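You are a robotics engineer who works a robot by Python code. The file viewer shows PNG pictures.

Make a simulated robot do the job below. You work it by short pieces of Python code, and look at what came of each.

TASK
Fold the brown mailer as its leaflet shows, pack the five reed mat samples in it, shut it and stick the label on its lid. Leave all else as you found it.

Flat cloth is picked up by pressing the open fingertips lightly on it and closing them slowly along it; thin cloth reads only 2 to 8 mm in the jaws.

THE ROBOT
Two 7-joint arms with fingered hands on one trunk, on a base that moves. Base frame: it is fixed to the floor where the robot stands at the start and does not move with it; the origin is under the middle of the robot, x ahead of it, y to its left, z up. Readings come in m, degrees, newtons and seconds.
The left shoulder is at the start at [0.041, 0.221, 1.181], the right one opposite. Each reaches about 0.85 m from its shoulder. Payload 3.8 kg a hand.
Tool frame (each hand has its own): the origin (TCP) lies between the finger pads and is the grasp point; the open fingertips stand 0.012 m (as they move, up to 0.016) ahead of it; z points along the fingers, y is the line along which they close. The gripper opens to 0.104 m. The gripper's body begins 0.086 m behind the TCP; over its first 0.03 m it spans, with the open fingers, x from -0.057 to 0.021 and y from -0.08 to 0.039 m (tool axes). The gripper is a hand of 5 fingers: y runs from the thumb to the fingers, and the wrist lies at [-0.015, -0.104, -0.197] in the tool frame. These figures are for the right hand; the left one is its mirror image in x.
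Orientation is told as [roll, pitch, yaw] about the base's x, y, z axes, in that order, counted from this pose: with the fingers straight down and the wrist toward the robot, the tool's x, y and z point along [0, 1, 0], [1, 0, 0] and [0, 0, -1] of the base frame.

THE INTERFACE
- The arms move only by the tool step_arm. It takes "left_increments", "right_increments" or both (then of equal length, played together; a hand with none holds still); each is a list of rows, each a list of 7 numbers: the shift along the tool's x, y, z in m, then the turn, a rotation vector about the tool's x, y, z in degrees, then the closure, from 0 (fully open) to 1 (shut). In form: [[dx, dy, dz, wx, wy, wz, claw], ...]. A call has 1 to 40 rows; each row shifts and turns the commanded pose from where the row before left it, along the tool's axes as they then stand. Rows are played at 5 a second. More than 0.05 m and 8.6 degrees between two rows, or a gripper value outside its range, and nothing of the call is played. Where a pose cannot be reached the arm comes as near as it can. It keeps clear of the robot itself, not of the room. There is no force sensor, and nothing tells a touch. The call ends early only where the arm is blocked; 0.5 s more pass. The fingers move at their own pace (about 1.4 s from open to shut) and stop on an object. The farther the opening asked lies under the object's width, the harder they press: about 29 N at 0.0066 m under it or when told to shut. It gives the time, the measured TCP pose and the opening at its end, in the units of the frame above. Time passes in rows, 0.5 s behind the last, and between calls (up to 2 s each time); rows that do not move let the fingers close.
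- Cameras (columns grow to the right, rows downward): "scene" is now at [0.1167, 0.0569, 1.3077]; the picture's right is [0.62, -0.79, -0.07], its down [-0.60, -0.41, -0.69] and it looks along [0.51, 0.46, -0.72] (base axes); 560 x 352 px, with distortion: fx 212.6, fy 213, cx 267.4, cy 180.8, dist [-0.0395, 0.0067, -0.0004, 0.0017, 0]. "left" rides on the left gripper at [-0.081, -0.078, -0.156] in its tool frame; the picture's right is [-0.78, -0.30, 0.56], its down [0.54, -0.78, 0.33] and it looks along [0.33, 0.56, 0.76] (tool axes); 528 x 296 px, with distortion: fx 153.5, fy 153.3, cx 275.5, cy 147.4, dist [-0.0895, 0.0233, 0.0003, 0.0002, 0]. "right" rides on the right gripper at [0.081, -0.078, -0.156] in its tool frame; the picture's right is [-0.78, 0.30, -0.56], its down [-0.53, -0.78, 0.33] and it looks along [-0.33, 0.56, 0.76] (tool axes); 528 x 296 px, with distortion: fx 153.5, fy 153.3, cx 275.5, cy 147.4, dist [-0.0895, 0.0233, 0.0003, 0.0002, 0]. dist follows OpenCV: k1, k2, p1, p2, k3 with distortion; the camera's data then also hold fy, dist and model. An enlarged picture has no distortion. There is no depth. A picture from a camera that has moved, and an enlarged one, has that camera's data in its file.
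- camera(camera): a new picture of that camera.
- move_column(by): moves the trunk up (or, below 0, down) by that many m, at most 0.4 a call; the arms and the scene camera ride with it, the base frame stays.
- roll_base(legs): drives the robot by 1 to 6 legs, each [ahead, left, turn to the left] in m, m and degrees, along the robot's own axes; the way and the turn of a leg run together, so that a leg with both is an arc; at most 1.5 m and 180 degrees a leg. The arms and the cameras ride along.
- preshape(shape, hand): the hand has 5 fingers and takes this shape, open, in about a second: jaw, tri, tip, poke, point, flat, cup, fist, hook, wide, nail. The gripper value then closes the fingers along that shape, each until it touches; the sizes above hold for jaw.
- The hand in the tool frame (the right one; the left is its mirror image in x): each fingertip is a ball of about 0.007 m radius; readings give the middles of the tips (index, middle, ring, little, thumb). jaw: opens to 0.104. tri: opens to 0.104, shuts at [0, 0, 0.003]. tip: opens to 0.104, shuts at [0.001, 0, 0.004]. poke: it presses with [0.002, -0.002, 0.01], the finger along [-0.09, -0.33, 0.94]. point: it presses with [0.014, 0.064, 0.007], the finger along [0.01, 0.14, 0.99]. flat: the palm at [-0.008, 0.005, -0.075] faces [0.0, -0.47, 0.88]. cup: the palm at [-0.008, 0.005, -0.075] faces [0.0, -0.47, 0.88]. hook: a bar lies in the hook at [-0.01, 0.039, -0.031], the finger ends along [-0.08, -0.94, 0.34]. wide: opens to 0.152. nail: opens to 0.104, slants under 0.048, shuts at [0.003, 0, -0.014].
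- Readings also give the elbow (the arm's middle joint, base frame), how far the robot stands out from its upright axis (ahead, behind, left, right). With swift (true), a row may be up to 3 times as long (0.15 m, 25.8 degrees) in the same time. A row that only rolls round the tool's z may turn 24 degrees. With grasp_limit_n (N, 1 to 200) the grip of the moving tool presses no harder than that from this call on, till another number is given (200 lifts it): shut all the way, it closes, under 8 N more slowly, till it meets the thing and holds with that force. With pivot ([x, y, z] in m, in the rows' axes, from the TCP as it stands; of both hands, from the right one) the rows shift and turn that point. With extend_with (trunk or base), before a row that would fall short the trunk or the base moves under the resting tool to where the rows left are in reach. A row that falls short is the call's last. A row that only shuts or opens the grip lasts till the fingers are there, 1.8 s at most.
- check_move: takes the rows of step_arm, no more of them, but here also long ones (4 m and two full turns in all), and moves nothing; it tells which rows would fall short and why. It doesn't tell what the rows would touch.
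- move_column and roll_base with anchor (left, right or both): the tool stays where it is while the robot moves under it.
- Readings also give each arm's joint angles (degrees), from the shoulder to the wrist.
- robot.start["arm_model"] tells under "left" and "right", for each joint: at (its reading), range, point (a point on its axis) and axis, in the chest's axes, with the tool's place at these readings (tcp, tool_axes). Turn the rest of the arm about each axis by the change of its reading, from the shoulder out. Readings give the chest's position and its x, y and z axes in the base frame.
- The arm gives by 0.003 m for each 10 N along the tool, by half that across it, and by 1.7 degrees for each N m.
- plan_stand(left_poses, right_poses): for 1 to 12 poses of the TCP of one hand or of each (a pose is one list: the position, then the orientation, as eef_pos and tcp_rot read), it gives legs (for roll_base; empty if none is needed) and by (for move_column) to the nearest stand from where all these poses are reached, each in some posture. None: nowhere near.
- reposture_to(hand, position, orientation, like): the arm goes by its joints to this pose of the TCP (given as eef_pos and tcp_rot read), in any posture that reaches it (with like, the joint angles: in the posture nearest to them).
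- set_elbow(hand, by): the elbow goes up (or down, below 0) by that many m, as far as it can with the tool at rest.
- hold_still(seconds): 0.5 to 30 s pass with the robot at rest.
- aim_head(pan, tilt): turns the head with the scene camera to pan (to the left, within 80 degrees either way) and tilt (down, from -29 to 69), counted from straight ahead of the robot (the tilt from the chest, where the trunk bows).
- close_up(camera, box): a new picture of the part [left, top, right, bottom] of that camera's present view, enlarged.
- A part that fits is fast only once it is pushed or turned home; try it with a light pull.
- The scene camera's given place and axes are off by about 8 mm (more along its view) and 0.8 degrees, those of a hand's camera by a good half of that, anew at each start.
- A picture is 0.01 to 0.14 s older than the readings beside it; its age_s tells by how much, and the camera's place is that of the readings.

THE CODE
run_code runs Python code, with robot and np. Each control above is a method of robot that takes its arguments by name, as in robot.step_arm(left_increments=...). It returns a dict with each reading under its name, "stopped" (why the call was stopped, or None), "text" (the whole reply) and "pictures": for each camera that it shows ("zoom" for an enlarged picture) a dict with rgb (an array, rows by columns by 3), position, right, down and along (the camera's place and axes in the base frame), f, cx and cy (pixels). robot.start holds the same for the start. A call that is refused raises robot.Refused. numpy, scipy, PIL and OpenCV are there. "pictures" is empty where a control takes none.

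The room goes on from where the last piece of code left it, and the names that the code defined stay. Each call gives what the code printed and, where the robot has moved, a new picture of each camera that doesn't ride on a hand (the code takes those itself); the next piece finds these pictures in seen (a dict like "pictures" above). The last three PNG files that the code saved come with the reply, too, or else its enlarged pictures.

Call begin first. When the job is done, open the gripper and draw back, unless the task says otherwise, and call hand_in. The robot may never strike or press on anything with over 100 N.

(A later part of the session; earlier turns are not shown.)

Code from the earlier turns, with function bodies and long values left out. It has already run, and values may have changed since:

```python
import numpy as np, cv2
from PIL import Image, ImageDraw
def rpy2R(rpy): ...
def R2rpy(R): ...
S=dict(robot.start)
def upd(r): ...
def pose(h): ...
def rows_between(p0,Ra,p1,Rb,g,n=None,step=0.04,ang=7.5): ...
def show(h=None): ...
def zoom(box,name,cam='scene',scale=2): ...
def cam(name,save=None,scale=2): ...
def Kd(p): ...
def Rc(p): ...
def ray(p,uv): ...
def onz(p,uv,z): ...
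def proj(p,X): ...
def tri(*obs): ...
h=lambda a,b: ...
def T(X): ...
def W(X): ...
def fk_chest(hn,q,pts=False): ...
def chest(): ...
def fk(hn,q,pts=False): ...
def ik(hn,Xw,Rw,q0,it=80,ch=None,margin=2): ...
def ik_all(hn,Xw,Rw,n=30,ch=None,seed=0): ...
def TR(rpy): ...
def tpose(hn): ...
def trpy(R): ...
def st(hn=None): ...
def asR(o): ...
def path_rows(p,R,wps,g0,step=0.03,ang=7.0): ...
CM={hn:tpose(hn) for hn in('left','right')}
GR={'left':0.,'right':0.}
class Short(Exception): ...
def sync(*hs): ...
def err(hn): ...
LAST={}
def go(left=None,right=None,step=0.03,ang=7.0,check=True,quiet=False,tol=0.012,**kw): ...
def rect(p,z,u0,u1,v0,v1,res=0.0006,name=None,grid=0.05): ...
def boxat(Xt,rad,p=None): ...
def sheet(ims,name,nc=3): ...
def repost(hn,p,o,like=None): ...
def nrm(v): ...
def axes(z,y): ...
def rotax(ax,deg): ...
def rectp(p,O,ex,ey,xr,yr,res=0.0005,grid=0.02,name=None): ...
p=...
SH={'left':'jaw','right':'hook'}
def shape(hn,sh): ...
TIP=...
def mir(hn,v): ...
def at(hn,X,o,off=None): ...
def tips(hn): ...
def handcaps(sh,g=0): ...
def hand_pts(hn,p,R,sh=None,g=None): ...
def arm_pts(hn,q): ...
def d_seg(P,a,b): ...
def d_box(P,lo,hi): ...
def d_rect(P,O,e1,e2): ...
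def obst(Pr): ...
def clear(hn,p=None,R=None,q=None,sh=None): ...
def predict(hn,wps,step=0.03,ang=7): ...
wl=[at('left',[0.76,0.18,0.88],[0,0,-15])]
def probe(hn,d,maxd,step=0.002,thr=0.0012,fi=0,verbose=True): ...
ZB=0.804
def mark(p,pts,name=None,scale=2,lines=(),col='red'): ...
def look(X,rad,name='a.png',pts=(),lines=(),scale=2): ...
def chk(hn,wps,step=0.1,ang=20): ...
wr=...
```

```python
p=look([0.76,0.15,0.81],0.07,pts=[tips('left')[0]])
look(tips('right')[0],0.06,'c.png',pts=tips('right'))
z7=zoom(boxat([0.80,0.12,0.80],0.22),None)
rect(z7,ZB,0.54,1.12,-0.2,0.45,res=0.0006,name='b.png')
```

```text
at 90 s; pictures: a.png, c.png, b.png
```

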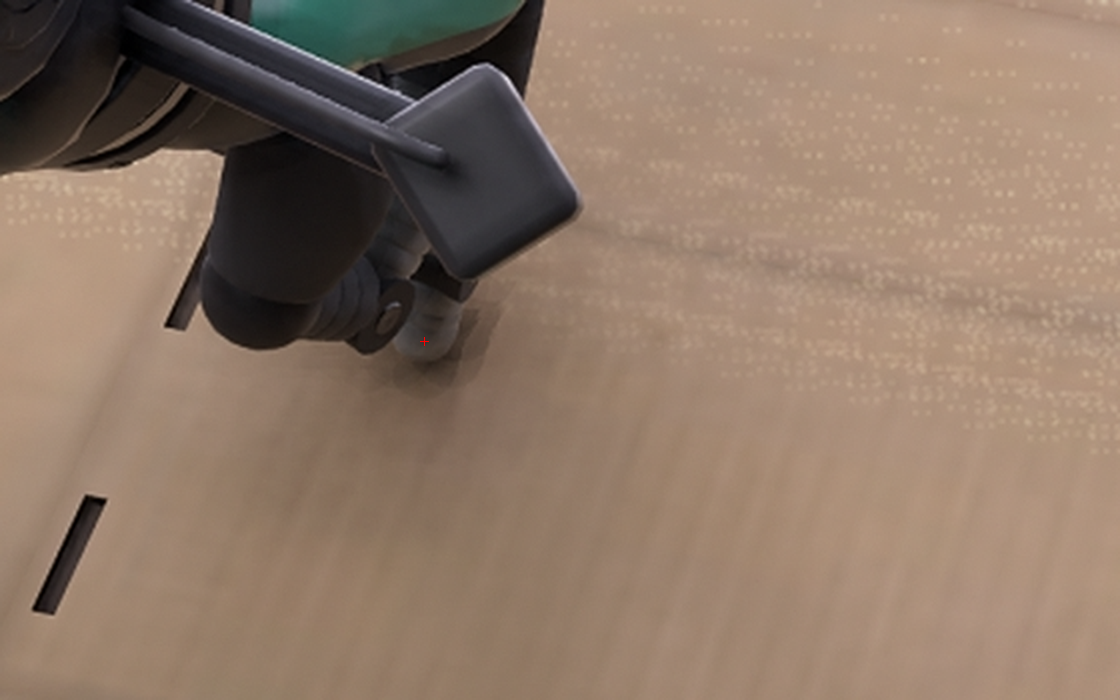

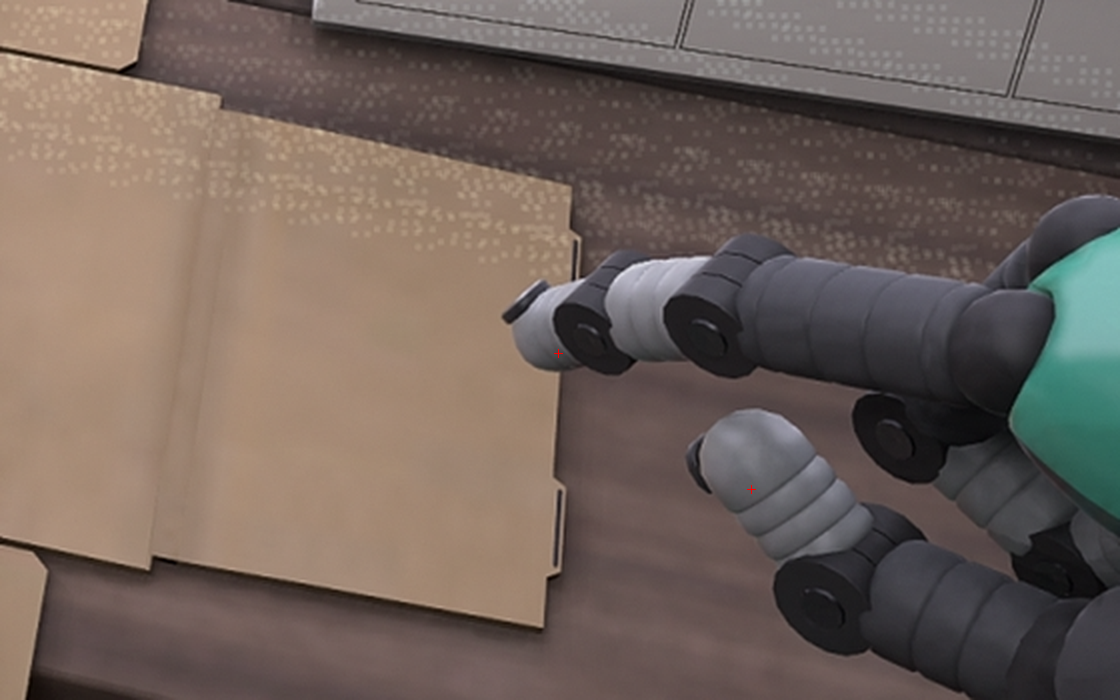

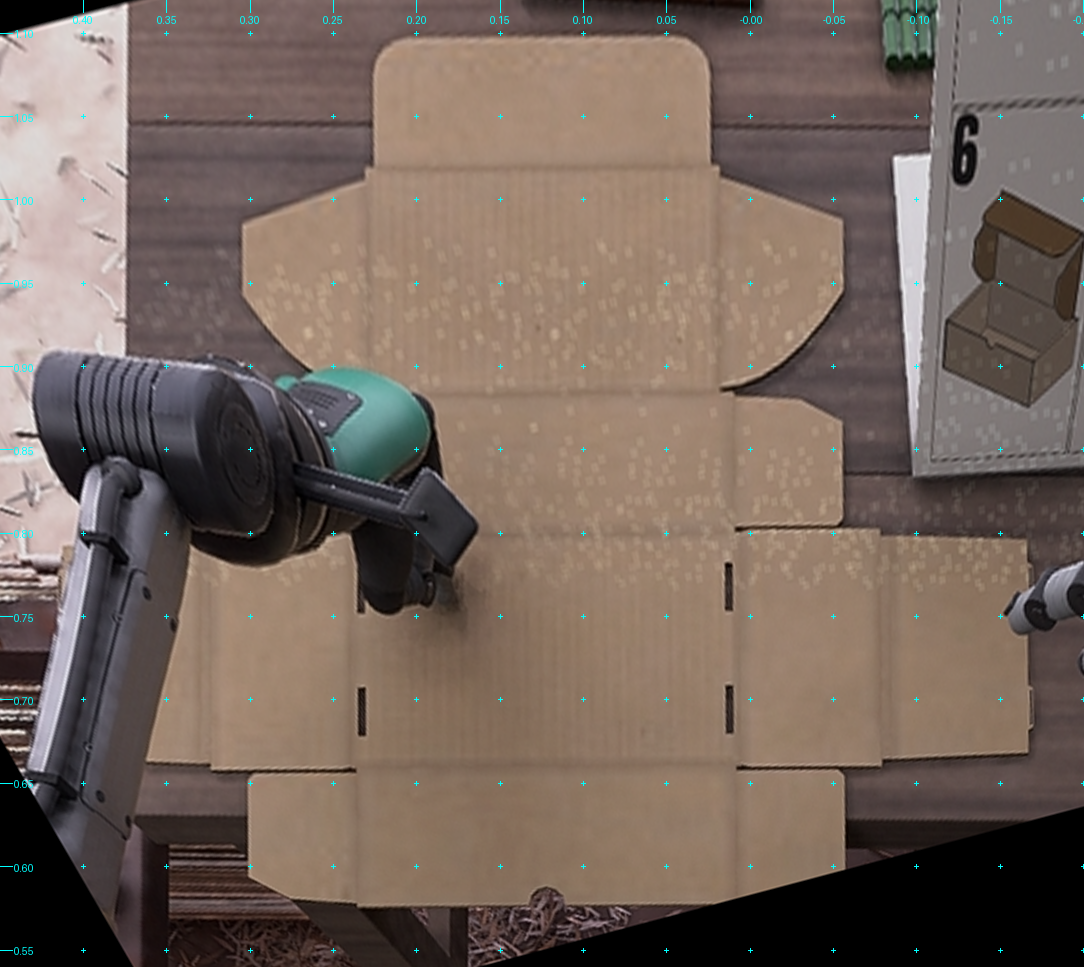

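```python
BX=dict(u=0.7305,v=0.1227,z=ZB,yaw=-0.2,F=0,B=0,L=0,Tk=0,FL=0,FR=0,BL=0,BR=0,DL=0,DR=0,SL=0,SR=0,SL2=0,SR2=0,SL3=0,SR3=0)
HA,HB,HW=0.0695,0.118,0.0845
def Hm(R=np.eye(3),t=(0,0,0)): M=np.eye(4);M[:3,:3]=R;M[:3,3]=t;return M
def hinge(t,out,deg):
    # frame: x outward, z = inside face normal, y along hinge
    R=rotax([0,0,1],out)@rotax([0,1,0],-deg); return Hm(R,t)
def frames(B=None):
    B=B or BX; F={}
    F['base']=Hm(rotax([0,0,1],B['yaw'])@rotax([0,1,0],B.get('pitch',0))@rotax([1,0,0],B.get('roll',0)),[B['u'],B['v'],B['z']])
    F['F']=F['base']@hinge([-HA,0,0],180,B['F']); F['B']=F['base']@hinge([HA,0,0],0,B['B'])
    F['FL']=F['F']@hinge([0,-0.1134,0],-90,B['FL']); F['FR']=F['F']@hinge([0,0.1134,0],90,B['FR'])
    F['BL']=F['B']@hinge([0,0.1134,0],90,B['BL']); F['BR']=F['B']@hinge([0,-0.1134,0],-90,B['BR'])
    F['L']=F['B']@hinge([HW,0,0],0,B['L']); F['Tk']=F['L']@hinge([0.135,0,0],0,B['Tk'])
    F['DL']=F['L']@hinge([0,0.1056,0],90,B['DL']); F['DR']=F['L']@hinge([0,-0.1056,0],-90,B['DR'])
    for s,sg in(('L',1),('R',-1)):
        F['S'+s]=F['base']@hinge([0,sg*HB,0],90*sg,B['S'+s])
        F['S'+s+'2']=F['S'+s]@hinge([0.0825,0,0],0,B['S'+s+'2'])
        F['S'+s+'3']=F['S'+s+'2']@hinge([0.007,0,0],0,B['S'+s+'3'])
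    return F
ear=np.array([(0,0.003),(0.062,0.003),(0.0654,0.006),(0.0654,0.066),(0.04,0.080),(0,0.082)])
dust=np.array([(0,0.002),(0.02,0.006),(0.045,0.025),(0.0745,0.058),(0.0745,0.103),(0,0.128)])
PO={'base':[(-HA,-HB),(HA,-HB),(HA,HB),(-HA,HB)],'F':[(0,-.1134),(HW,-.1134),(HW,.1134),(0,.1134)],
 'L':[(0,-.1056),(.135,-.1056),(.135,.1056),(0,.1056)],'Tk':[(0,-.101),(.063,-.101),(.074,-.096),(.078,-.085),(.078,.085),(.074,.096),(.063,.101),(0,.101)],
 'FL':ear,'BR':ear,'FR':ear*[1,-1],'BL':ear*[1,-1],'DR':dust,'DL':dust*[1,-1]}
PO['B']=PO['F']
for s in 'LR':
    PO['S'+s]=[(0,-.0705),(.0825,-.0705),(.0825,.0705),(0,.0705)]
    PO['S'+s+'2']=[(0,-.067),(.007,-.067),(.007,.067),(0,.067)]
    PO['S'+s+'3']=[(0,-.067),(.082,-.064),(.082,.064),(0,.067)]
def pp(nm,x,y,z=0,B=None): return (frames(B)[nm]@[x,y,z,1])[:3]
def outlines(B=None,only=None):
    F=frames(B); out=[]
    for k,P in PO.items():
        if only and k not in only: continue
        P=np.array(P,float); P=np.vstack([P,P[:1]]); out.append((np.c_[P,np.zeros(len(P)),np.ones(len(P))]@F[k].T)[:,:3])
    for sg in(1,-1):
        for a in(-0.0368,0.0368):
            out.append((np.array([[a-.0145,sg*.110,0,1],[a+.0145,sg*.110,0,1]])@F['base'].T)[:,:3])
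    return out
def d_poly(Q,P):
    P=np.array(P,float); d=np.full(len(Q),9.); ins=np.zeros(len(Q),bool)
    for a,b in zip(P,np.roll(P,-1,0)):
        d=np.minimum(d,d_seg(Q[:,:2],a,b))
        ins^=((a[1]>Q[:,1])!=(b[1]>Q[:,1]))&(Q[:,0]<(b[0]-a[0])*(Q[:,1]-a[1])/(b[1]-a[1]+1e-12)+a[0])
    d[ins]=0; return np.hypot(d,Q[:,2]+0.001)
def boxclear(hn,p,R,B=None,sh=None,g=None,lim=0.015):
    H=hand_pts(hn,p,R,sh,g); F=frames(B); o={}
    for k,P in PO.items():
        Q=(H[:,:3]-F[k][:3,3])@F[k][:3,:3]; d=d_poly(Q,P)-H[:,3]-0.001; i=d.argmin()
        if d[i]<lim: o[k]=(round(float(d[i])*1000),tuple(int(x) for x in (R.T@(H[i,:3]-p)*1000).round()))
    return o
def hh(pl,pr):
    A=hand_pts('left',*pl);Bq=hand_pts('right',*pr)
    return float((np.linalg.norm(A[:,None,:3]-Bq[None,:,:3],axis=2)-A[:,None,3]-Bq[None,:,3]).min())
def Bw(**k): B=dict(BX);B.update(k);return B
mark(z7,[],'a.png',2,outlines())
for th,o in [(-8,[0,-42,45]),(0,[0,-42,45]),(20,[0,-42,45]),(45,[0,-42,45]),(70,[0,-42,45]),(90,[0,-40,45]),(110,[0,-30,45]),(130,[0,-25,45])]:
    X=pp('F',0.066,0.03,-0.010,Bw(F=th)); w=at('right',X,o)
    print(th,X.round(3),boxclear('right',*w,Bw(F=max(th,0))),boxclear('left',*CM['left'],Bw(F=max(th,0))),round(hh(CM['left'],w),3),clear('right',*w)[2]['table'])
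```

```text
-8 [0.597 0.093 0.785] {'F': (-7, (12, 51, -32)), 'FR': (-7, (-45, 27, -60))} {'base': (-6, (-5, 4, 3))} 0.147 0.02
0 [0.595 0.093 0.794] {'F': (-9, (12, 57, -16)), 'FR': (-7, (-45, 22, -44))} {'base': (-6, (-5, 4, 3))} 0.144 0.022
20 [0.595 0.093 0.817] {'F': (-8, (-28, 24, -52)), 'FR': (-7, (-45, 24, -52))} {'base': (-6, (-5, 4, 3))} 0.129 0.024
45 [0.607 0.093 0.844] {'F': (-6, (-45, 24, -52)), 'FR': (-8, (-45, 24, -52))} {'base': (-6, (-5, 4, 3))} 0.101 0.033
70 [0.629 0.093 0.863] {'F': (-2, (-45, 20, -36)), 'FR': (-2, (-45, 24, -52))} {'base': (-6, (-5, 4, 3))} 0.077 0.038
90 [0.651 0.093 0.87 ] {'F': (-2, (-45, 20, -36)), 'FR': (-2, (-45, 20, -36))} {'base': (-6, (-5, 4, 3))} 0.064 0.047
110 [0.674 0.093 0.869] {'F': (-1, (12, 63, 1)), 'FR': (1, (-45, 20, -36))} {'base': (-6, (-5, 4, 3))} 0.053 0.059
130 [0.696 0.093 0.861] {'F': (-1, (12, 63, 1)), 'FR': (7, (-45, 20, -36))} {'base': (-6, (-5, 4, 3)), 'F': (-10, (-12, -40, -55))} 0.051 0.051
at 90 s; pictures: a.png
```

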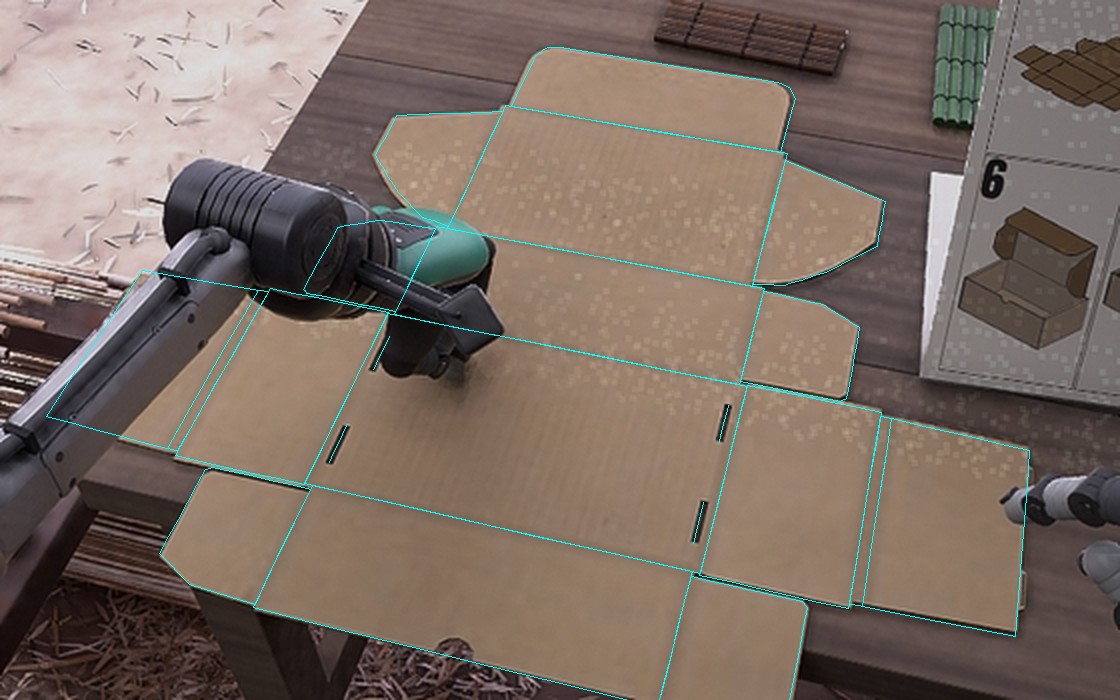

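```python
def pdist(hn,p,R,nm,B,sh=None,g=None):
    H=hand_pts(hn,p,R,sh,g); F=frames(B)[nm]
    Q=(H[:,:3]-F[:3,3])@F[:3,:3]; return (d_poly(Q,PO[nm])-H[:,3]-0.001).min()
def pushpose(hn,nm,B,o,x,y,off=None,sh=None,g=None,side=-1,gap=0.0):
    R=asR(o); F=frames(B)[nm]; n=F[:3,2]*side
    off=TIP[sh or SH[hn]] if off is None else off
    p=at(hn,pp(nm,x,y,0,B),R,off)[0]; s=0.09
    for i in range(60):
        d=pdist(hn,p+n*s,R,nm,B,sh,g)-gap
        if d<2e-4: break
        s-=d
    return p+n*s,R
shape('right','flat')
RING=[-0.032,0.09,-0.015]
plan=[]
for th,pit in [(-8,-30),(0,-30),(15,-30),(30,-30),(45,-28),(60,-25),(75,-20),(90,-15),(105,-8),(115,-5)]:
    w=pushpose('right','F',Bw(F=th),[0,pit,40],0.066,0.02,RING); plan.append((th,w))
    print(th,(w[0]+w[1]@RING).round(3),boxclear('right',*w,Bw(F=max(th,0))),round(hh(CM['left'],w),3),clear('right',*w)[2]['table'])
w0=plan[0][1]
app=[(w0[0]+[-0.05,-0.06,0.12],w0[1]),(w0[0]+[-0.04,-0.03,0],w0[1])]
print(chk('right',app+[w for _,w in plan]))
predict('right',app+[w for _,w in plan])
```

```text
-8 [0.599 0.103 0.769] {'F': (10, (-52, 45, -64))} 0.14 0.019
0 [0.595 0.103 0.782] {'F': (0, (-11, 85, -32))} 0.136 0.024
15 [0.593 0.103 0.805] {'F': (0, (-11, 90, -27))} 0.128 0.026
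30 [0.597 0.103 0.825] {'F': (0, (-11, 102, -15))} 0.115 0.029
45 [0.606 0.103 0.843] {'F': (0, (-11, 102, -15))} 0.095 0.037
60 [0.619 0.103 0.856] {'F': (0, (-31, 90, -15))} 0.078 0.046
75 [0.634 0.103 0.865] {'F': (0, (-31, 90, -15))} 0.063 0.054
90 [0.651 0.103 0.87 ] {'F': (0, (-31, 90, -15))} 0.049 0.059
105 [0.668 0.103 0.87 ] {'F': (0, (-31, 90, -15))} 0.036 0.059
115 [0.679 0.103 0.868] {'F': (0, (-31, 90, -15))} 0.029 0.057
right hand would fall short: row 5, 6 (row 5: the arm would meet the robot's body; short by 0.03 m and 0.0 degrees; another posture of the arm reaches the last pose; with extend_with the robot looks for a place from which the rows are in reach)
right q [ 31.  14. -71.  93.  10. -54.  35.] emax 0.0003 elbow [ 0.37 -0.32  1.06] {'roller': 0.348, 'post': 0.302, 'frame': 0.305, 'leaflet': 0.233, 'disp': 0.184, 'table': 0.019}
at 91 s; pictures: scene
```

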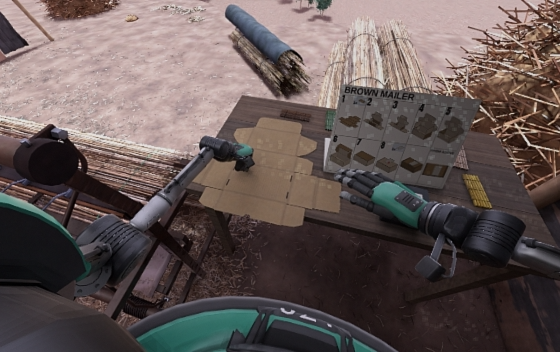

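```python
go(left=[at('left',[0.76,0.18,0.93],[0,0,-15])])
def base(legs,**k):
    r=upd(robot.roll_base(legs=legs,**k)); x,y,hd=S['robot x, y, heading']; print('base',r['stopped'],T([x,y,0]).round(3),round(hd-24,1))
    if not k: sync()
    return r
def column(by,**k):
    r=upd(robot.move_column(by=by,**k)); print('col',r['stopped'],T(S['chest position']).round(3),S['trunk travel left (down, up)'])
    if not k: sync()
    return r
base([[-0.06,0,0]]); column(-0.06); st()
print(chk('right',app+[w for _,w in plan]))
predict('right',app+[w for _,w in plan])
wl=[at('left',[0.775,0.19,0.86],[0,0,-20]),at('left',[0.775,0.19,0.807],[0,0,-20])]
predict('left',wl);print(chk('left',wl))
```

```text
left T [0.7552 0.1816 0.9338] [  0.2  -0.2 -14.9] w 0.0 q [23, 26, -16, 90, 30, -68, 0] el [0.34 0.29 1.07] t 92.8
   err mm [-1.4 -0.8  0.3] deg [ 0.1 -0.2  0.1]
base None [ 0.142 -0.051  0.   ] -0.1
col None [ 0.125 -0.05   1.245] [-0.316, 0.14]
left T [0.6958 0.181  0.8756] [  0.2  -0.2 -14.9] w 0.0 q [24, 28, -17, 94, 32, -68, 2] el [0.28 0.3  1.01] t 95.8
right T [ 0.5131 -0.1747  0.9206] [ -0.  -20.   50.1] w 0.0961 q [31, 78, -62, 132, 45, -18, 16] el [ 0.22 -0.55  1.18] t 95.8
every row is in reach
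right q [ 37.  11. -63.  92.  18. -60.  26.] emax 0.0001 elbow [ 0.34 -0.3   1.01] {'roller': 0.348, 'post': 0.302, 'frame': 0.305, 'leaflet': 0.233, 'disp': 0.165, 'table': 0.019}
left q [ 39.  20. -21.  58.  39. -54. -18.] emax 0.0000 elbow [0.35 0.26 1.04] {'roller': 0.093, 'post': 0.104, 'frame': 0.237, 'leaflet': 0.265, 'disp': 0.414, 'table': -0.003}
every row is in reach
at 96 s; pictures: scene
```

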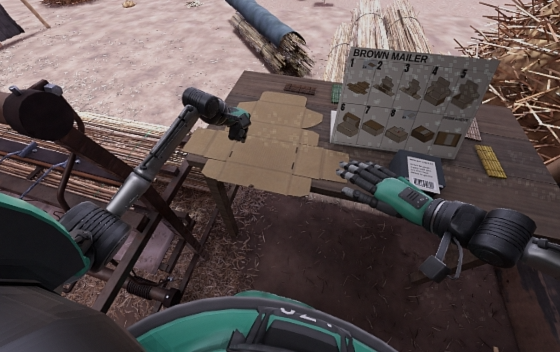

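```python
go(left=wl[:1]); go(left=[at('left',[0.775,0.19,0.82],[0,0,-20])]); go(left=wl[1:],step=0.005); print(tips('left')[0])
go(right=app)
go(right=[plan[0][1]],step=0.015)
look([0.66,0.12,0.82],0.14,'a.png',pts=tips('right'),lines=outlines())
go(right=[w for th,w in plan[1:5]],step=0.01)
look([0.70,0.12,0.82],0.16,'b.png',pts=tips('right'),lines=outlines(Bw(F=45)))
```

```text
left T [0.7715 0.1927 0.8621] [ -0.    0.4 -19.9] w 0.0 q [40, 22, -20, 67, 38, -62, -13] el [0.36 0.27 1.04] t 97.0
   err mm [-0.3 -0.1 -1.4] deg [0.1 0.4 0.1]
left T [0.7709 0.1936 0.8212] [ -0.    0.4 -19.9] w 0.0 q [39, 21, -21, 61, 38, -56, -16] el [0.35 0.27 1.04] t 97.7
   err mm [-0.9  0.8 -2.3] deg [0.1 0.4 0.1]
left T [0.7726 0.1937 0.8148] [  0.1   0.  -19.8] w 0.0 q [40, 20, -21, 58, 38, -54, -17] el [0.35 0.27 1.04] t 98.6
   err mm [0.8 0.9 4.3] deg [ 0.1 -0.   0.2]
[0.7718 0.1921 0.8121]
right T [0.4836 0.0517 0.71  ] [ -0.2 -29.9  40.1] w 0.0961 q [-7, 9, -44, 87, -38, -8, 38] el [ 0.13 -0.3   0.95] t 101.7
   err mm [-1.1 -0.7 -0.8] deg [-0.2 -0.   0. ]
right T [0.5235 0.0838 0.7102] [ -0.2 -29.9  40.1] w 0.0961 q [1, 3, -45, 78, -36, -8, 38] el [ 0.18 -0.27  0.95] t 103.1
   err mm [-1.2  1.4 -0.6] deg [-0.2 -0.   0. ]
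right T [0.5279 0.0814 0.7852] [ -0.1 -27.8  40.1] w 0.0961 q [8, 13, -56, 95, -21, -27, 36] el [ 0.2  -0.31  0.96] t 105.8
   err mm [-2.5  0.3 -2.1] deg [-0.2  0.1  0.1]
at 106 s; pictures: scene, a.png, b.png
```

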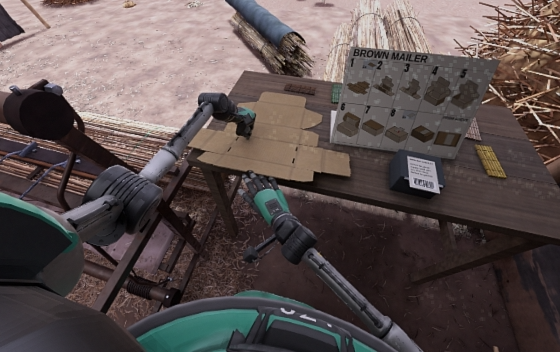

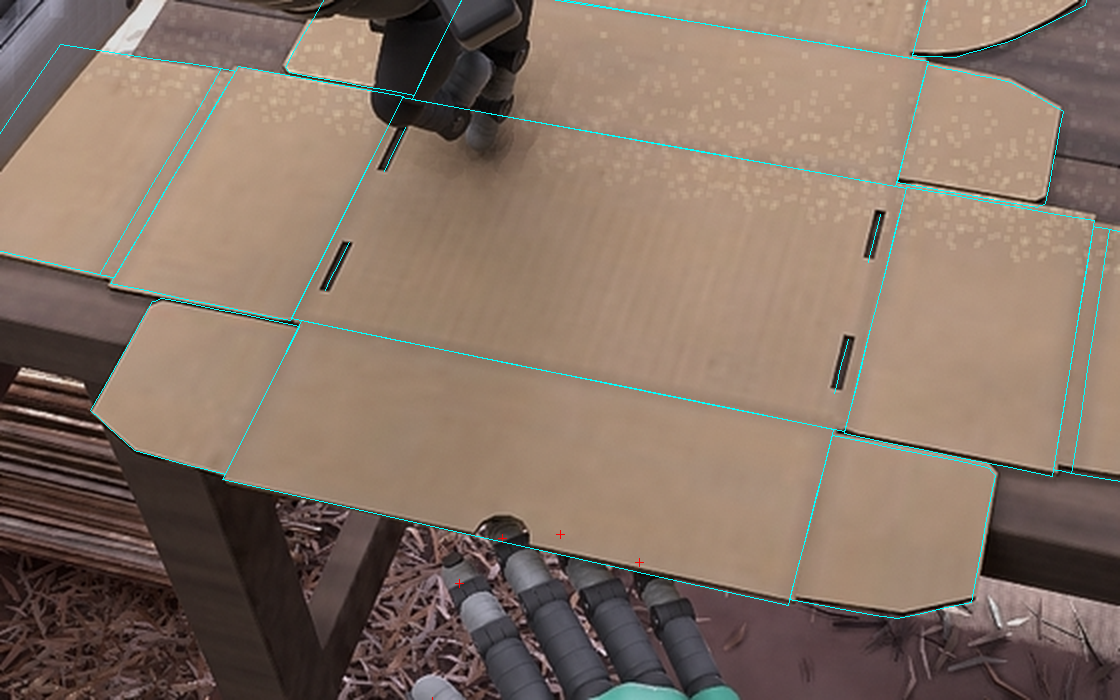

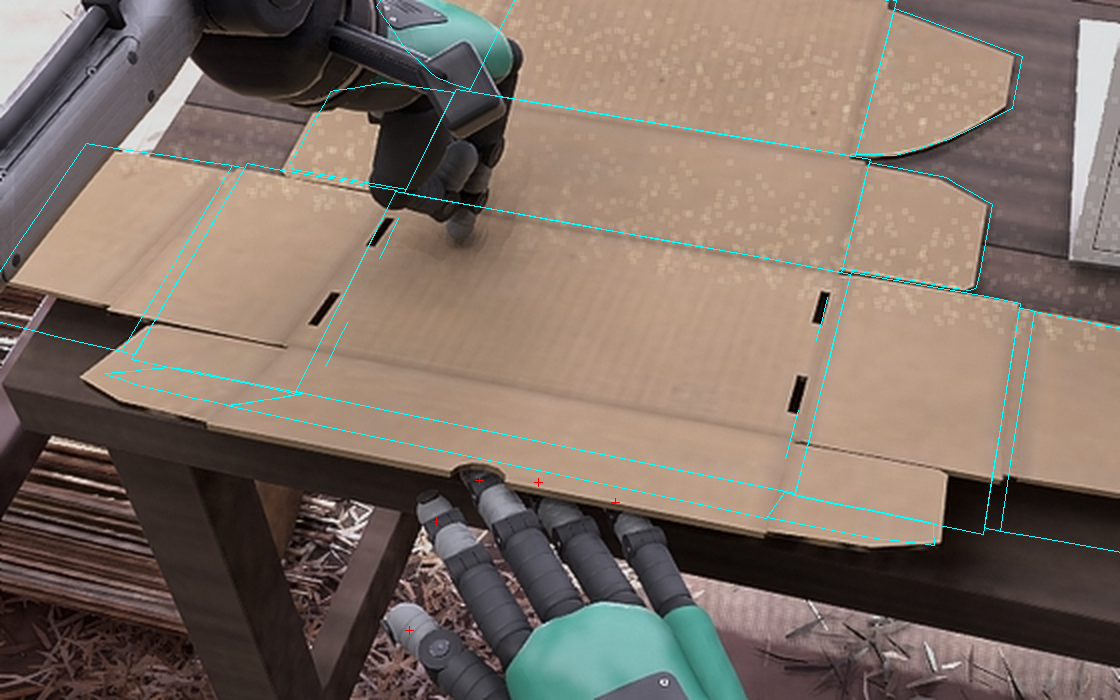

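```python
st(); print(tips('left')[0],S['left_fingertips'][0],err('left')); print(tips('right'),S['right_fingertips'])
go(right=[w for th,w in plan[3::-1]],step=0.01)
print(tips('left')[0])
look([0.70,0.12,0.82],0.16,'a.png',lines=outlines())
```

```text
left T [0.7749 0.192  0.8162] [ -0.   -0.2 -19.8] w 0.0 q [40, 20, -21, 59, 38, -54, -17] el [0.36 0.26 1.04] t 105.8
right T [0.5279 0.0814 0.7852] [ -0.1 -27.8  40.1] w 0.0961 q [8, 13, -56, 95, -21, -27, 36] el [ 0.2  -0.31  0.96] t 105.8
[0.7672 0.1904 0.8162] [-0.0041, -0.0067, 0.0] (array([ 0.0031, -0.0008,  0.0057]), array([-0.0681, -0.1881,  0.2   ]))
[[0.5753 0.1381 0.8513]
 [0.5997 0.1277 0.8511]
 [0.6057 0.1046 0.8494]
 [0.6017 0.0707 0.8526]
 [0.5231 0.1311 0.8532]] [[0.0127, 0.0952, -0.0245], [-0.0109, 0.1057, -0.0187], [-0.0325, 0.0958, -0.022], [-0.0558, 0.0753, -0.0364], [0.041, 0.0568, -0.047]]
right T [0.5242 0.0816 0.7092] [  0.1 -29.8  40.1] w 0.0961 q [1, 4, -46, 78, -35, -9, 38] el [ 0.18 -0.27  0.95] t 108.8
   err mm [-0.5 -0.8 -1.6] deg [-0.1  0.2  0.1]
[0.7652 0.1914 0.8117]
at 109 s; pictures: scene, a.png
```

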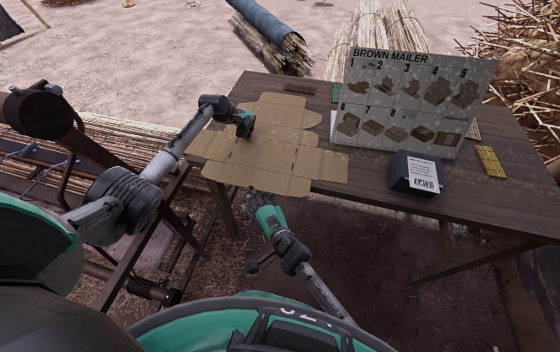

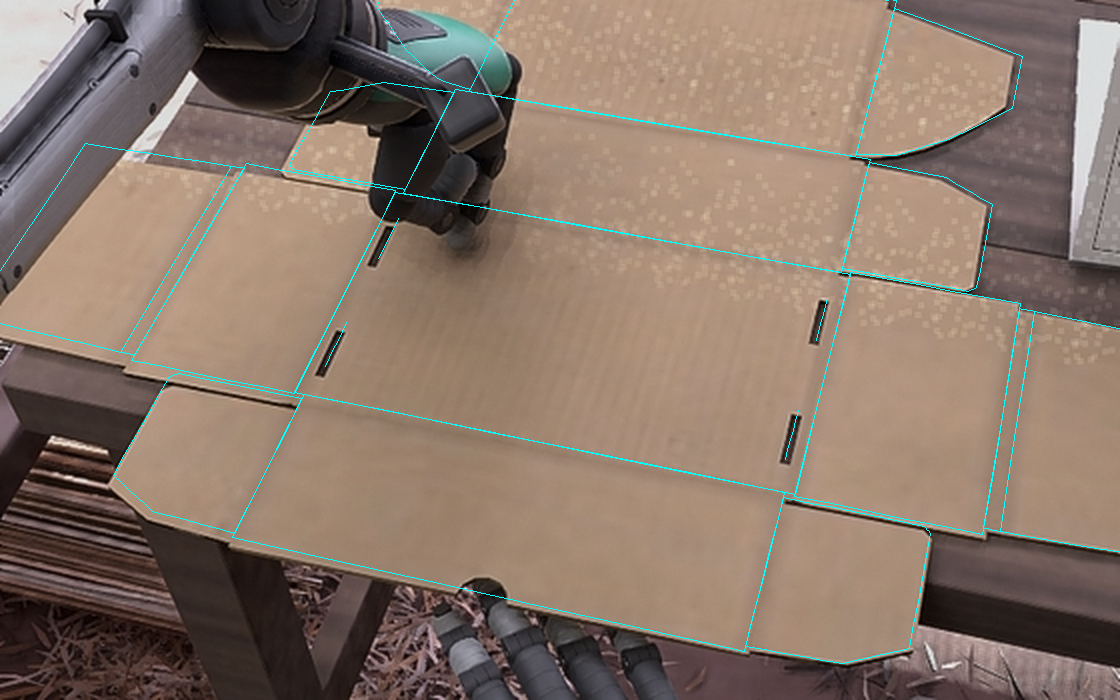

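```python
go(left=[at('left',[0.76,0.19,0.90],[0,0,-20])],right=[(w0[0]+[-0.04,-0.03,0],w0[1])])
shape('left','jaw'); go(left=[(None,None,0.5,1)]); print(S['left_fingertips'])
for o in([0,0,-60],[0,0,-75],[0,0,-90]):
    wl=[([0.71,0.135,0.88],o),([0.71,0.135,0.812],o)]
    predict('left',wl);print(chk('left',wl))
    for th in(90,105,120): print(th,boxclear('left',np.array(wl[1][0]),asR(o),Bw(F=th)))
```

```text
left T [0.755  0.1932 0.9024] [  0.2   0.3 -19.8] w 0.0 q [38, 25, -19, 76, 38, -68, -9] el [0.34 0.29 1.04] t 110.1
   err mm [-1.8  0.5 -1.1] deg [0.3 0.2 0.2]
right T [0.4848 0.0524 0.7108] [  0.1 -29.8  40.1] w 0.0961 q [-7, 9, -44, 87, -36, -8, 37] el [ 0.14 -0.3   0.95] t 110.1
   err mm [0.1 0.  0. ] deg [-0.1  0.2  0.1]
left T [0.7559 0.1925 0.9014] [  0.2   0.3 -19.8] w 0.0513 q [39, 25, -19, 76, 38, -68, -9] el [0.34 0.29 1.04] t 112.5
   err mm [-0.8 -0.3 -2.1] deg [0.3 0.2 0.2]
[[-0.0055, 0.0329, 0.004], [0.01, 0.0329, 0.0036], [0.0277, 0.0339, -0.0002], [0.0422, 0.0352, -0.0118], [0.0006, -0.0335, 0.0028]]
left q [ 38.  22. -24.  63.  61. -68. -57.] emax 0.0000 elbow [0.34 0.27 1.03] {'roller': 0.081, 'post': 0.093, 'frame': 0.283, 'leaflet': 0.22, 'disp': 0.382, 'table': -0.002}
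every row is in reach
90 {'base': (-4, (11, 33, 3))}
105 {'base': (-4, (11, 33, 3)), 'F': (2, (0, -31, -73))}
120 {'base': (-4, (11, 33, 3)), 'F': (-9, (0, -33, -46))}
left q [ 45.  20. -26.  51.  67. -75. -75.] emax 0.0000 elbow [0.37 0.26 1.05] {'roller': 0.078, 'post': 0.09, 'frame': 0.277, 'leaflet': 0.214, 'disp': 0.381, 'table': -0.003}
every row is in reach
90 {'base': (-4, (11, 33, 3))}
105 {'base': (-4, (11, 33, 3)), 'F': (9, (0, -31, -73))}
120 {'base': (-4, (11, 33, 3)), 'F': (-11, (0, -32, -64))}
left q [ 54.  16. -28.  35.  69. -82. -94.] emax 0.0001 elbow [0.4  0.24 1.08] {'roller': 0.077, 'post': 0.089, 'frame': 0.277, 'leaflet': 0.205, 'disp': 0.38, 'table': -0.002}
every row is in reach
90 {'base': (-4, (11, 33, 3))}
105 {'base': (-4, (11, 33, 3)), 'F': (8, (-8, 28, -87))}
120 {'base': (-4, (11, 33, 3)), 'F': (-7, (-6, 34, -66))}
at 113 s; pictures: scene
```

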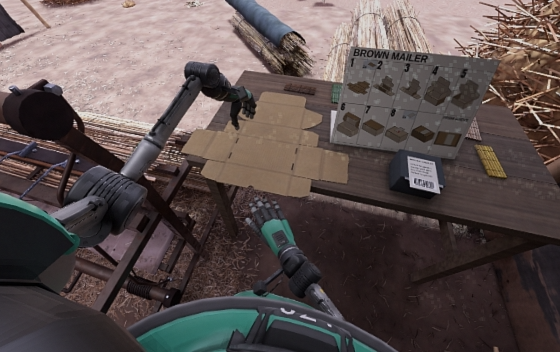

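```python
SLOTS=np.array([[a,b] for b in(0.110,-0.110) for a in(-0.0368,0.0368)])
def fit_slots(p=None,apply=True,win=0.012):
    p=p or zoom(boxat([BX['u'],BX['v'],ZB],0.11),None); res=0.0004; A=[];Bq=[]
    for a,b in SLOTS:
        X=pp('base',a,b); u0,u1,v0,v1=X[0]-0.0145-win,X[0]+0.0145+win,X[1]-win,X[1]+win
        g=np.array(rect(p,ZB-0.0005,u0,u1,v0,v1,res,grid=0).convert('L')).astype(float)
        m=(g<0.5*np.median(g)).astype(np.uint8); n,lab,stt,cen=cv2.connectedComponentsWithStats(m)
        for i in range(1,n):
            w_,h_=stt[i,2]*res,stt[i,3]*res
            if 0.025<h_<0.033 and w_<0.012:
                A.append([a,b]);Bq.append([u1-cen[i,1]*res,v1-cen[i,0]*res]);break
    A=np.array(A);Bq=np.array(Bq)
    if len(A)<2: print('slots found',len(A)); return
    a0=A-A.mean(0);b0=Bq-Bq.mean(0); yaw=np.arctan2((a0[:,0]*b0[:,1]-a0[:,1]*b0[:,0]).sum(),(a0*b0).sum())
    R=np.array([[np.cos(yaw),-np.sin(yaw)],[np.sin(yaw),np.cos(yaw)]]); c=Bq.mean(0)-R@A.mean(0)
    print('slots',len(A),'u,v,yaw',c.round(4),round(np.degrees(yaw),2),'res mm',(np.abs(A@R.T+c-Bq).max()*1000).round(1))
    if apply: BX.update(u=c[0],v=c[1],yaw=np.degrees(yaw))
fit_slots()
o=[0,0,-70]
go(left=[([0.71,0.135,0.88],o),([0.71,0.135,0.822],o)]); go(left=[([0.71,0.135,0.811],o)],step=0.004); print(tips('left'),S['left_fingertips'])
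plan=[]
for th,pit in [(-8,-30),(0,-30),(15,-30),(30,-30),(45,-28),(60,-25),(75,-20),(90,-15),(105,-12),(115,-10)]:
    w=pushpose('right','F',Bw(F=th),[0,pit,40],0.064,0.01,RING); plan.append((th,w)); print(th,round(hh(CM['left'],w),3))
go(right=[plan[0][1]],step=0.015)
go(right=[w for th,w in plan[1:6]],step=0.01)
print(tips('left'),S['left_fingertips'],S['right_fingertips'])
look([0.70,0.12,0.82],0.16,'a.png',pts=tips('right'),lines=outlines(Bw(F=60)))
```

```text
slots 4 u,v,yaw [0.7266 0.1239] 0.71 res mm 0.5
left T [0.7104 0.1358 0.8208] [ -0.    0.4 -70. ] w 0.0517 q [42, 21, -24, 57, 65, -74, -68] el [0.36 0.26 1.05] t 115.1
   err mm [ 0.4  0.8 -1.2] deg [ 0.4  0.1 -0. ]
left T [0.7106 0.1349 0.8147] [  0.   0. -70.] w 0.0522 q [43, 20, -24, 55, 65, -73, -69] el [0.36 0.26 1.05] t 116.1
   err mm [ 0.6 -0.1  3.7] deg [ 0.  0. -0.]
[[0.7167 0.1021 0.8107]
 [0.7313 0.1074 0.8111]
 [0.7482 0.1125 0.8149]
 [0.7623 0.1163 0.8265]
 [0.699  0.1681 0.8117]] [[-0.0055, 0.0329, 0.004], [0.01, 0.0329, 0.0036], [0.0277, 0.0339, -0.0002], [0.0422, 0.0352, -0.0118], [0.0004, -0.0352, 0.003]]
-8 0.097
0 0.098
15 0.098
30 0.095
45 0.086
60 0.074
75 0.06
90 0.045
105 0.03
115 0.022
right T [0.5223 0.0928 0.7091] [  0.1 -29.8  40.1] w 0.0961 q [1, 2, -45, 76, -36, -8, 37] el [ 0.17 -0.26  0.95] t 117.3
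   err mm [-0.9  1.2 -0.8] deg [-0.1  0.2  0.1]
right T [0.5372 0.0886 0.8019] [  0.  -24.8  40.2] w 0.0961 q [13, 13, -58, 97, -14, -34, 34] el [ 0.23 -0.31  0.96] t 120.2
   err mm [-0.8 -0.2 -0.7] deg [-0.1  0.2  0.2]
[[0.7181 0.1021 0.8108]
 [0.7341 0.1073 0.8108]
 [0.7496 0.1126 0.8151]
 [0.7636 0.1164 0.8267]
 [0.7006 0.1667 0.8112]] [[-0.0055, 0.0329, 0.004], [0.0114, 0.0335, 0.004], [0.0277, 0.0339, -0.0002], [0.0422, 0.0352, -0.0118], [0.0003, -0.0338, 0.0034]] [[0.0127, 0.0952, -0.0245], [-0.0106, 0.106, -0.0182], [-0.0313, 0.0943, -0.0245], [-0.0545, 0.0761, -0.0362], [0.041, 0.0568, -0.047]]
at 120 s; pictures: scene, a.png
```

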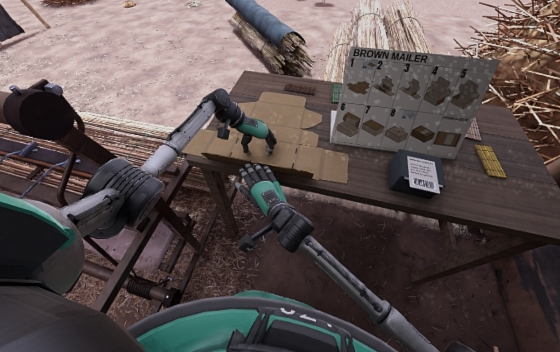

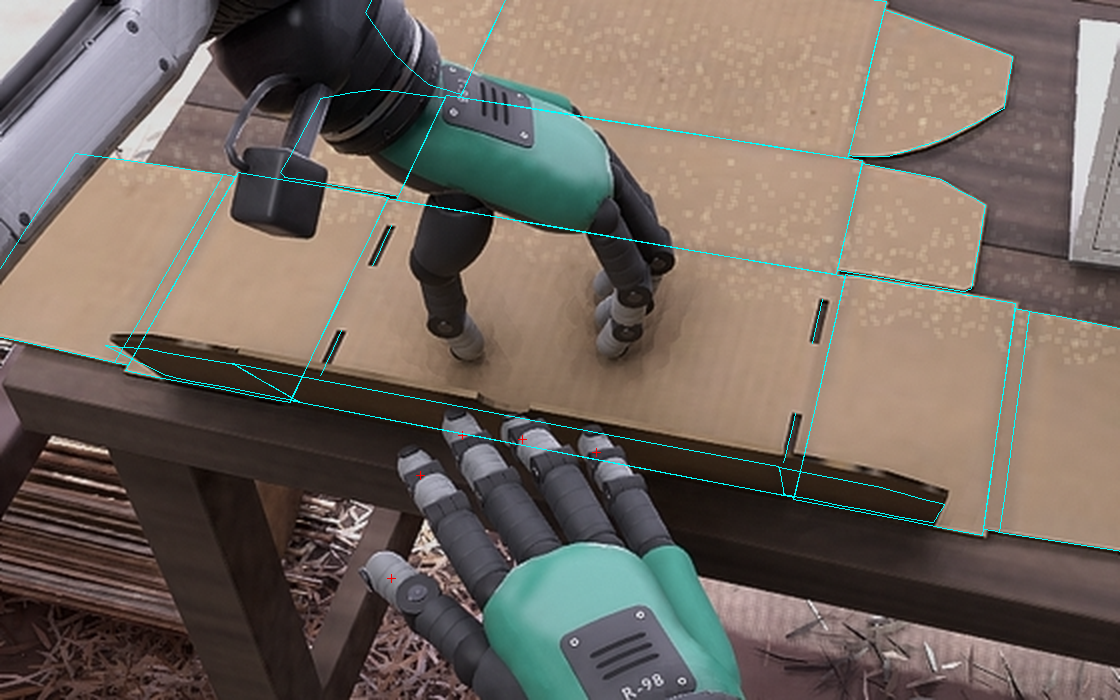

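```python
go(right=[w for th,w in plan[6:9]],step=0.01)
print(tips('right'))
p1=look([0.70,0.12,0.84],0.14,'a.png',pts=tips('right'),lines=outlines(Bw(F=105),['F','FL','FR','base']))
go(right=[w for th,w in plan[7:3:-1]],step=0.015)
p2=look([0.70,0.12,0.84],0.14,'b.png',pts=tips('right'),lines=outlines(Bw(F=75),['F','FL','FR','base']))
```

```text
right T [0.5764 0.0828 0.8369] [ -0.  -12.4  40.2] w 0.0961 q [28, 11, -60, 95, 8, -52, 26] el [ 0.3  -0.3   0.99] t 122.0
   err mm [-1.7 -0.3  1.8] deg [ 0.3 -0.3  0.2]
[[0.6352 0.1491 0.8813]
 [0.6568 0.1372 0.8734]
 [0.6661 0.1168 0.8795]
 [0.6624 0.0838 0.8878]
 [0.5846 0.1434 0.895 ]]
right T [0.5267 0.0906 0.7924] [ -1.3 -29.8  41. ] w 0.0961 q [8, 12, -56, 95, -25, -26, 38] el [ 0.21 -0.31  0.95] t 124.3
   err mm [-1.2  0.2  6.7] deg [ 0.3 -2.1  0.4]
at 124 s; pictures: scene, a.png, b.png
```

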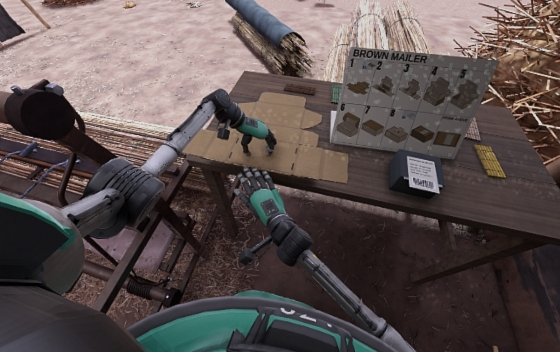

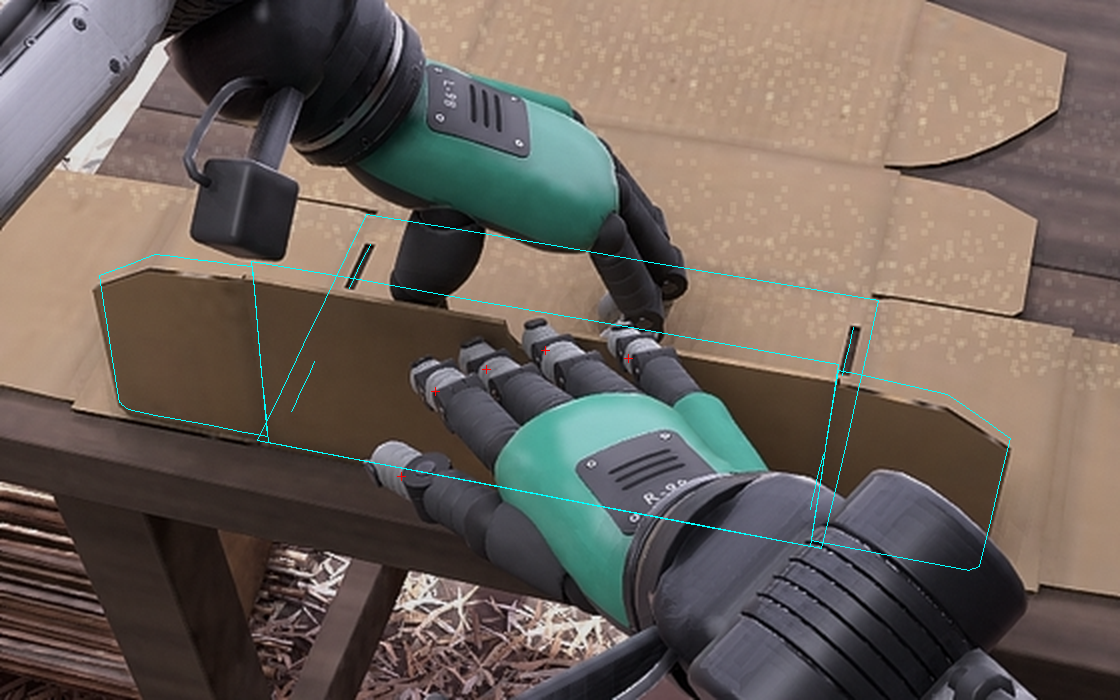

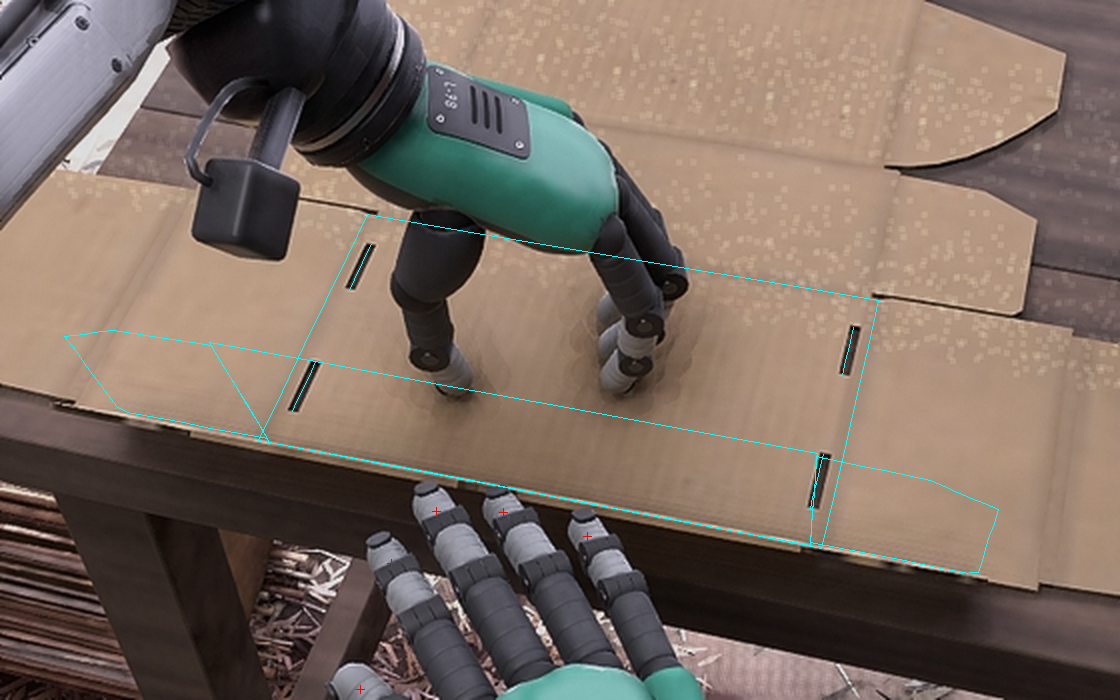

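```python
print(LAST['r']['text'][:200])
p,R=CM['right']
go(right=[(p+[-0.04,-0.03,-0.01],R)])
p2=look([0.68,0.12,0.83],0.14,'a.png',lines=outlines(Bw(F=45),['F','FL','FR','base']))
cam('right','b.png');cam('left','c.png')
```

```text
time_s: 124.3
left_eef_pos: [0.5946, 0.4124, 0.8151]
left_tcp_rot: [0.1, -0.1, -45.8]
left_grip_width: 0.0524
left_shape: jaw
left_fingertips: [[-0.0055, 0.0329, 0.004], [0.0108, 0.0341, 0.0042], [0.0
right T [0.4878 0.0614 0.7752] [ -0.1 -28.1  40.1] w 0.0961 q [0, 17, -54, 101, -27, -25, 39] el [ 0.17 -0.34  0.95] t 125.3
   err mm [-0.1  1.  -0.5] deg [-0.  -0.1  0.1]
at 125 s; pictures: scene, a.png, b.png, c.png
```

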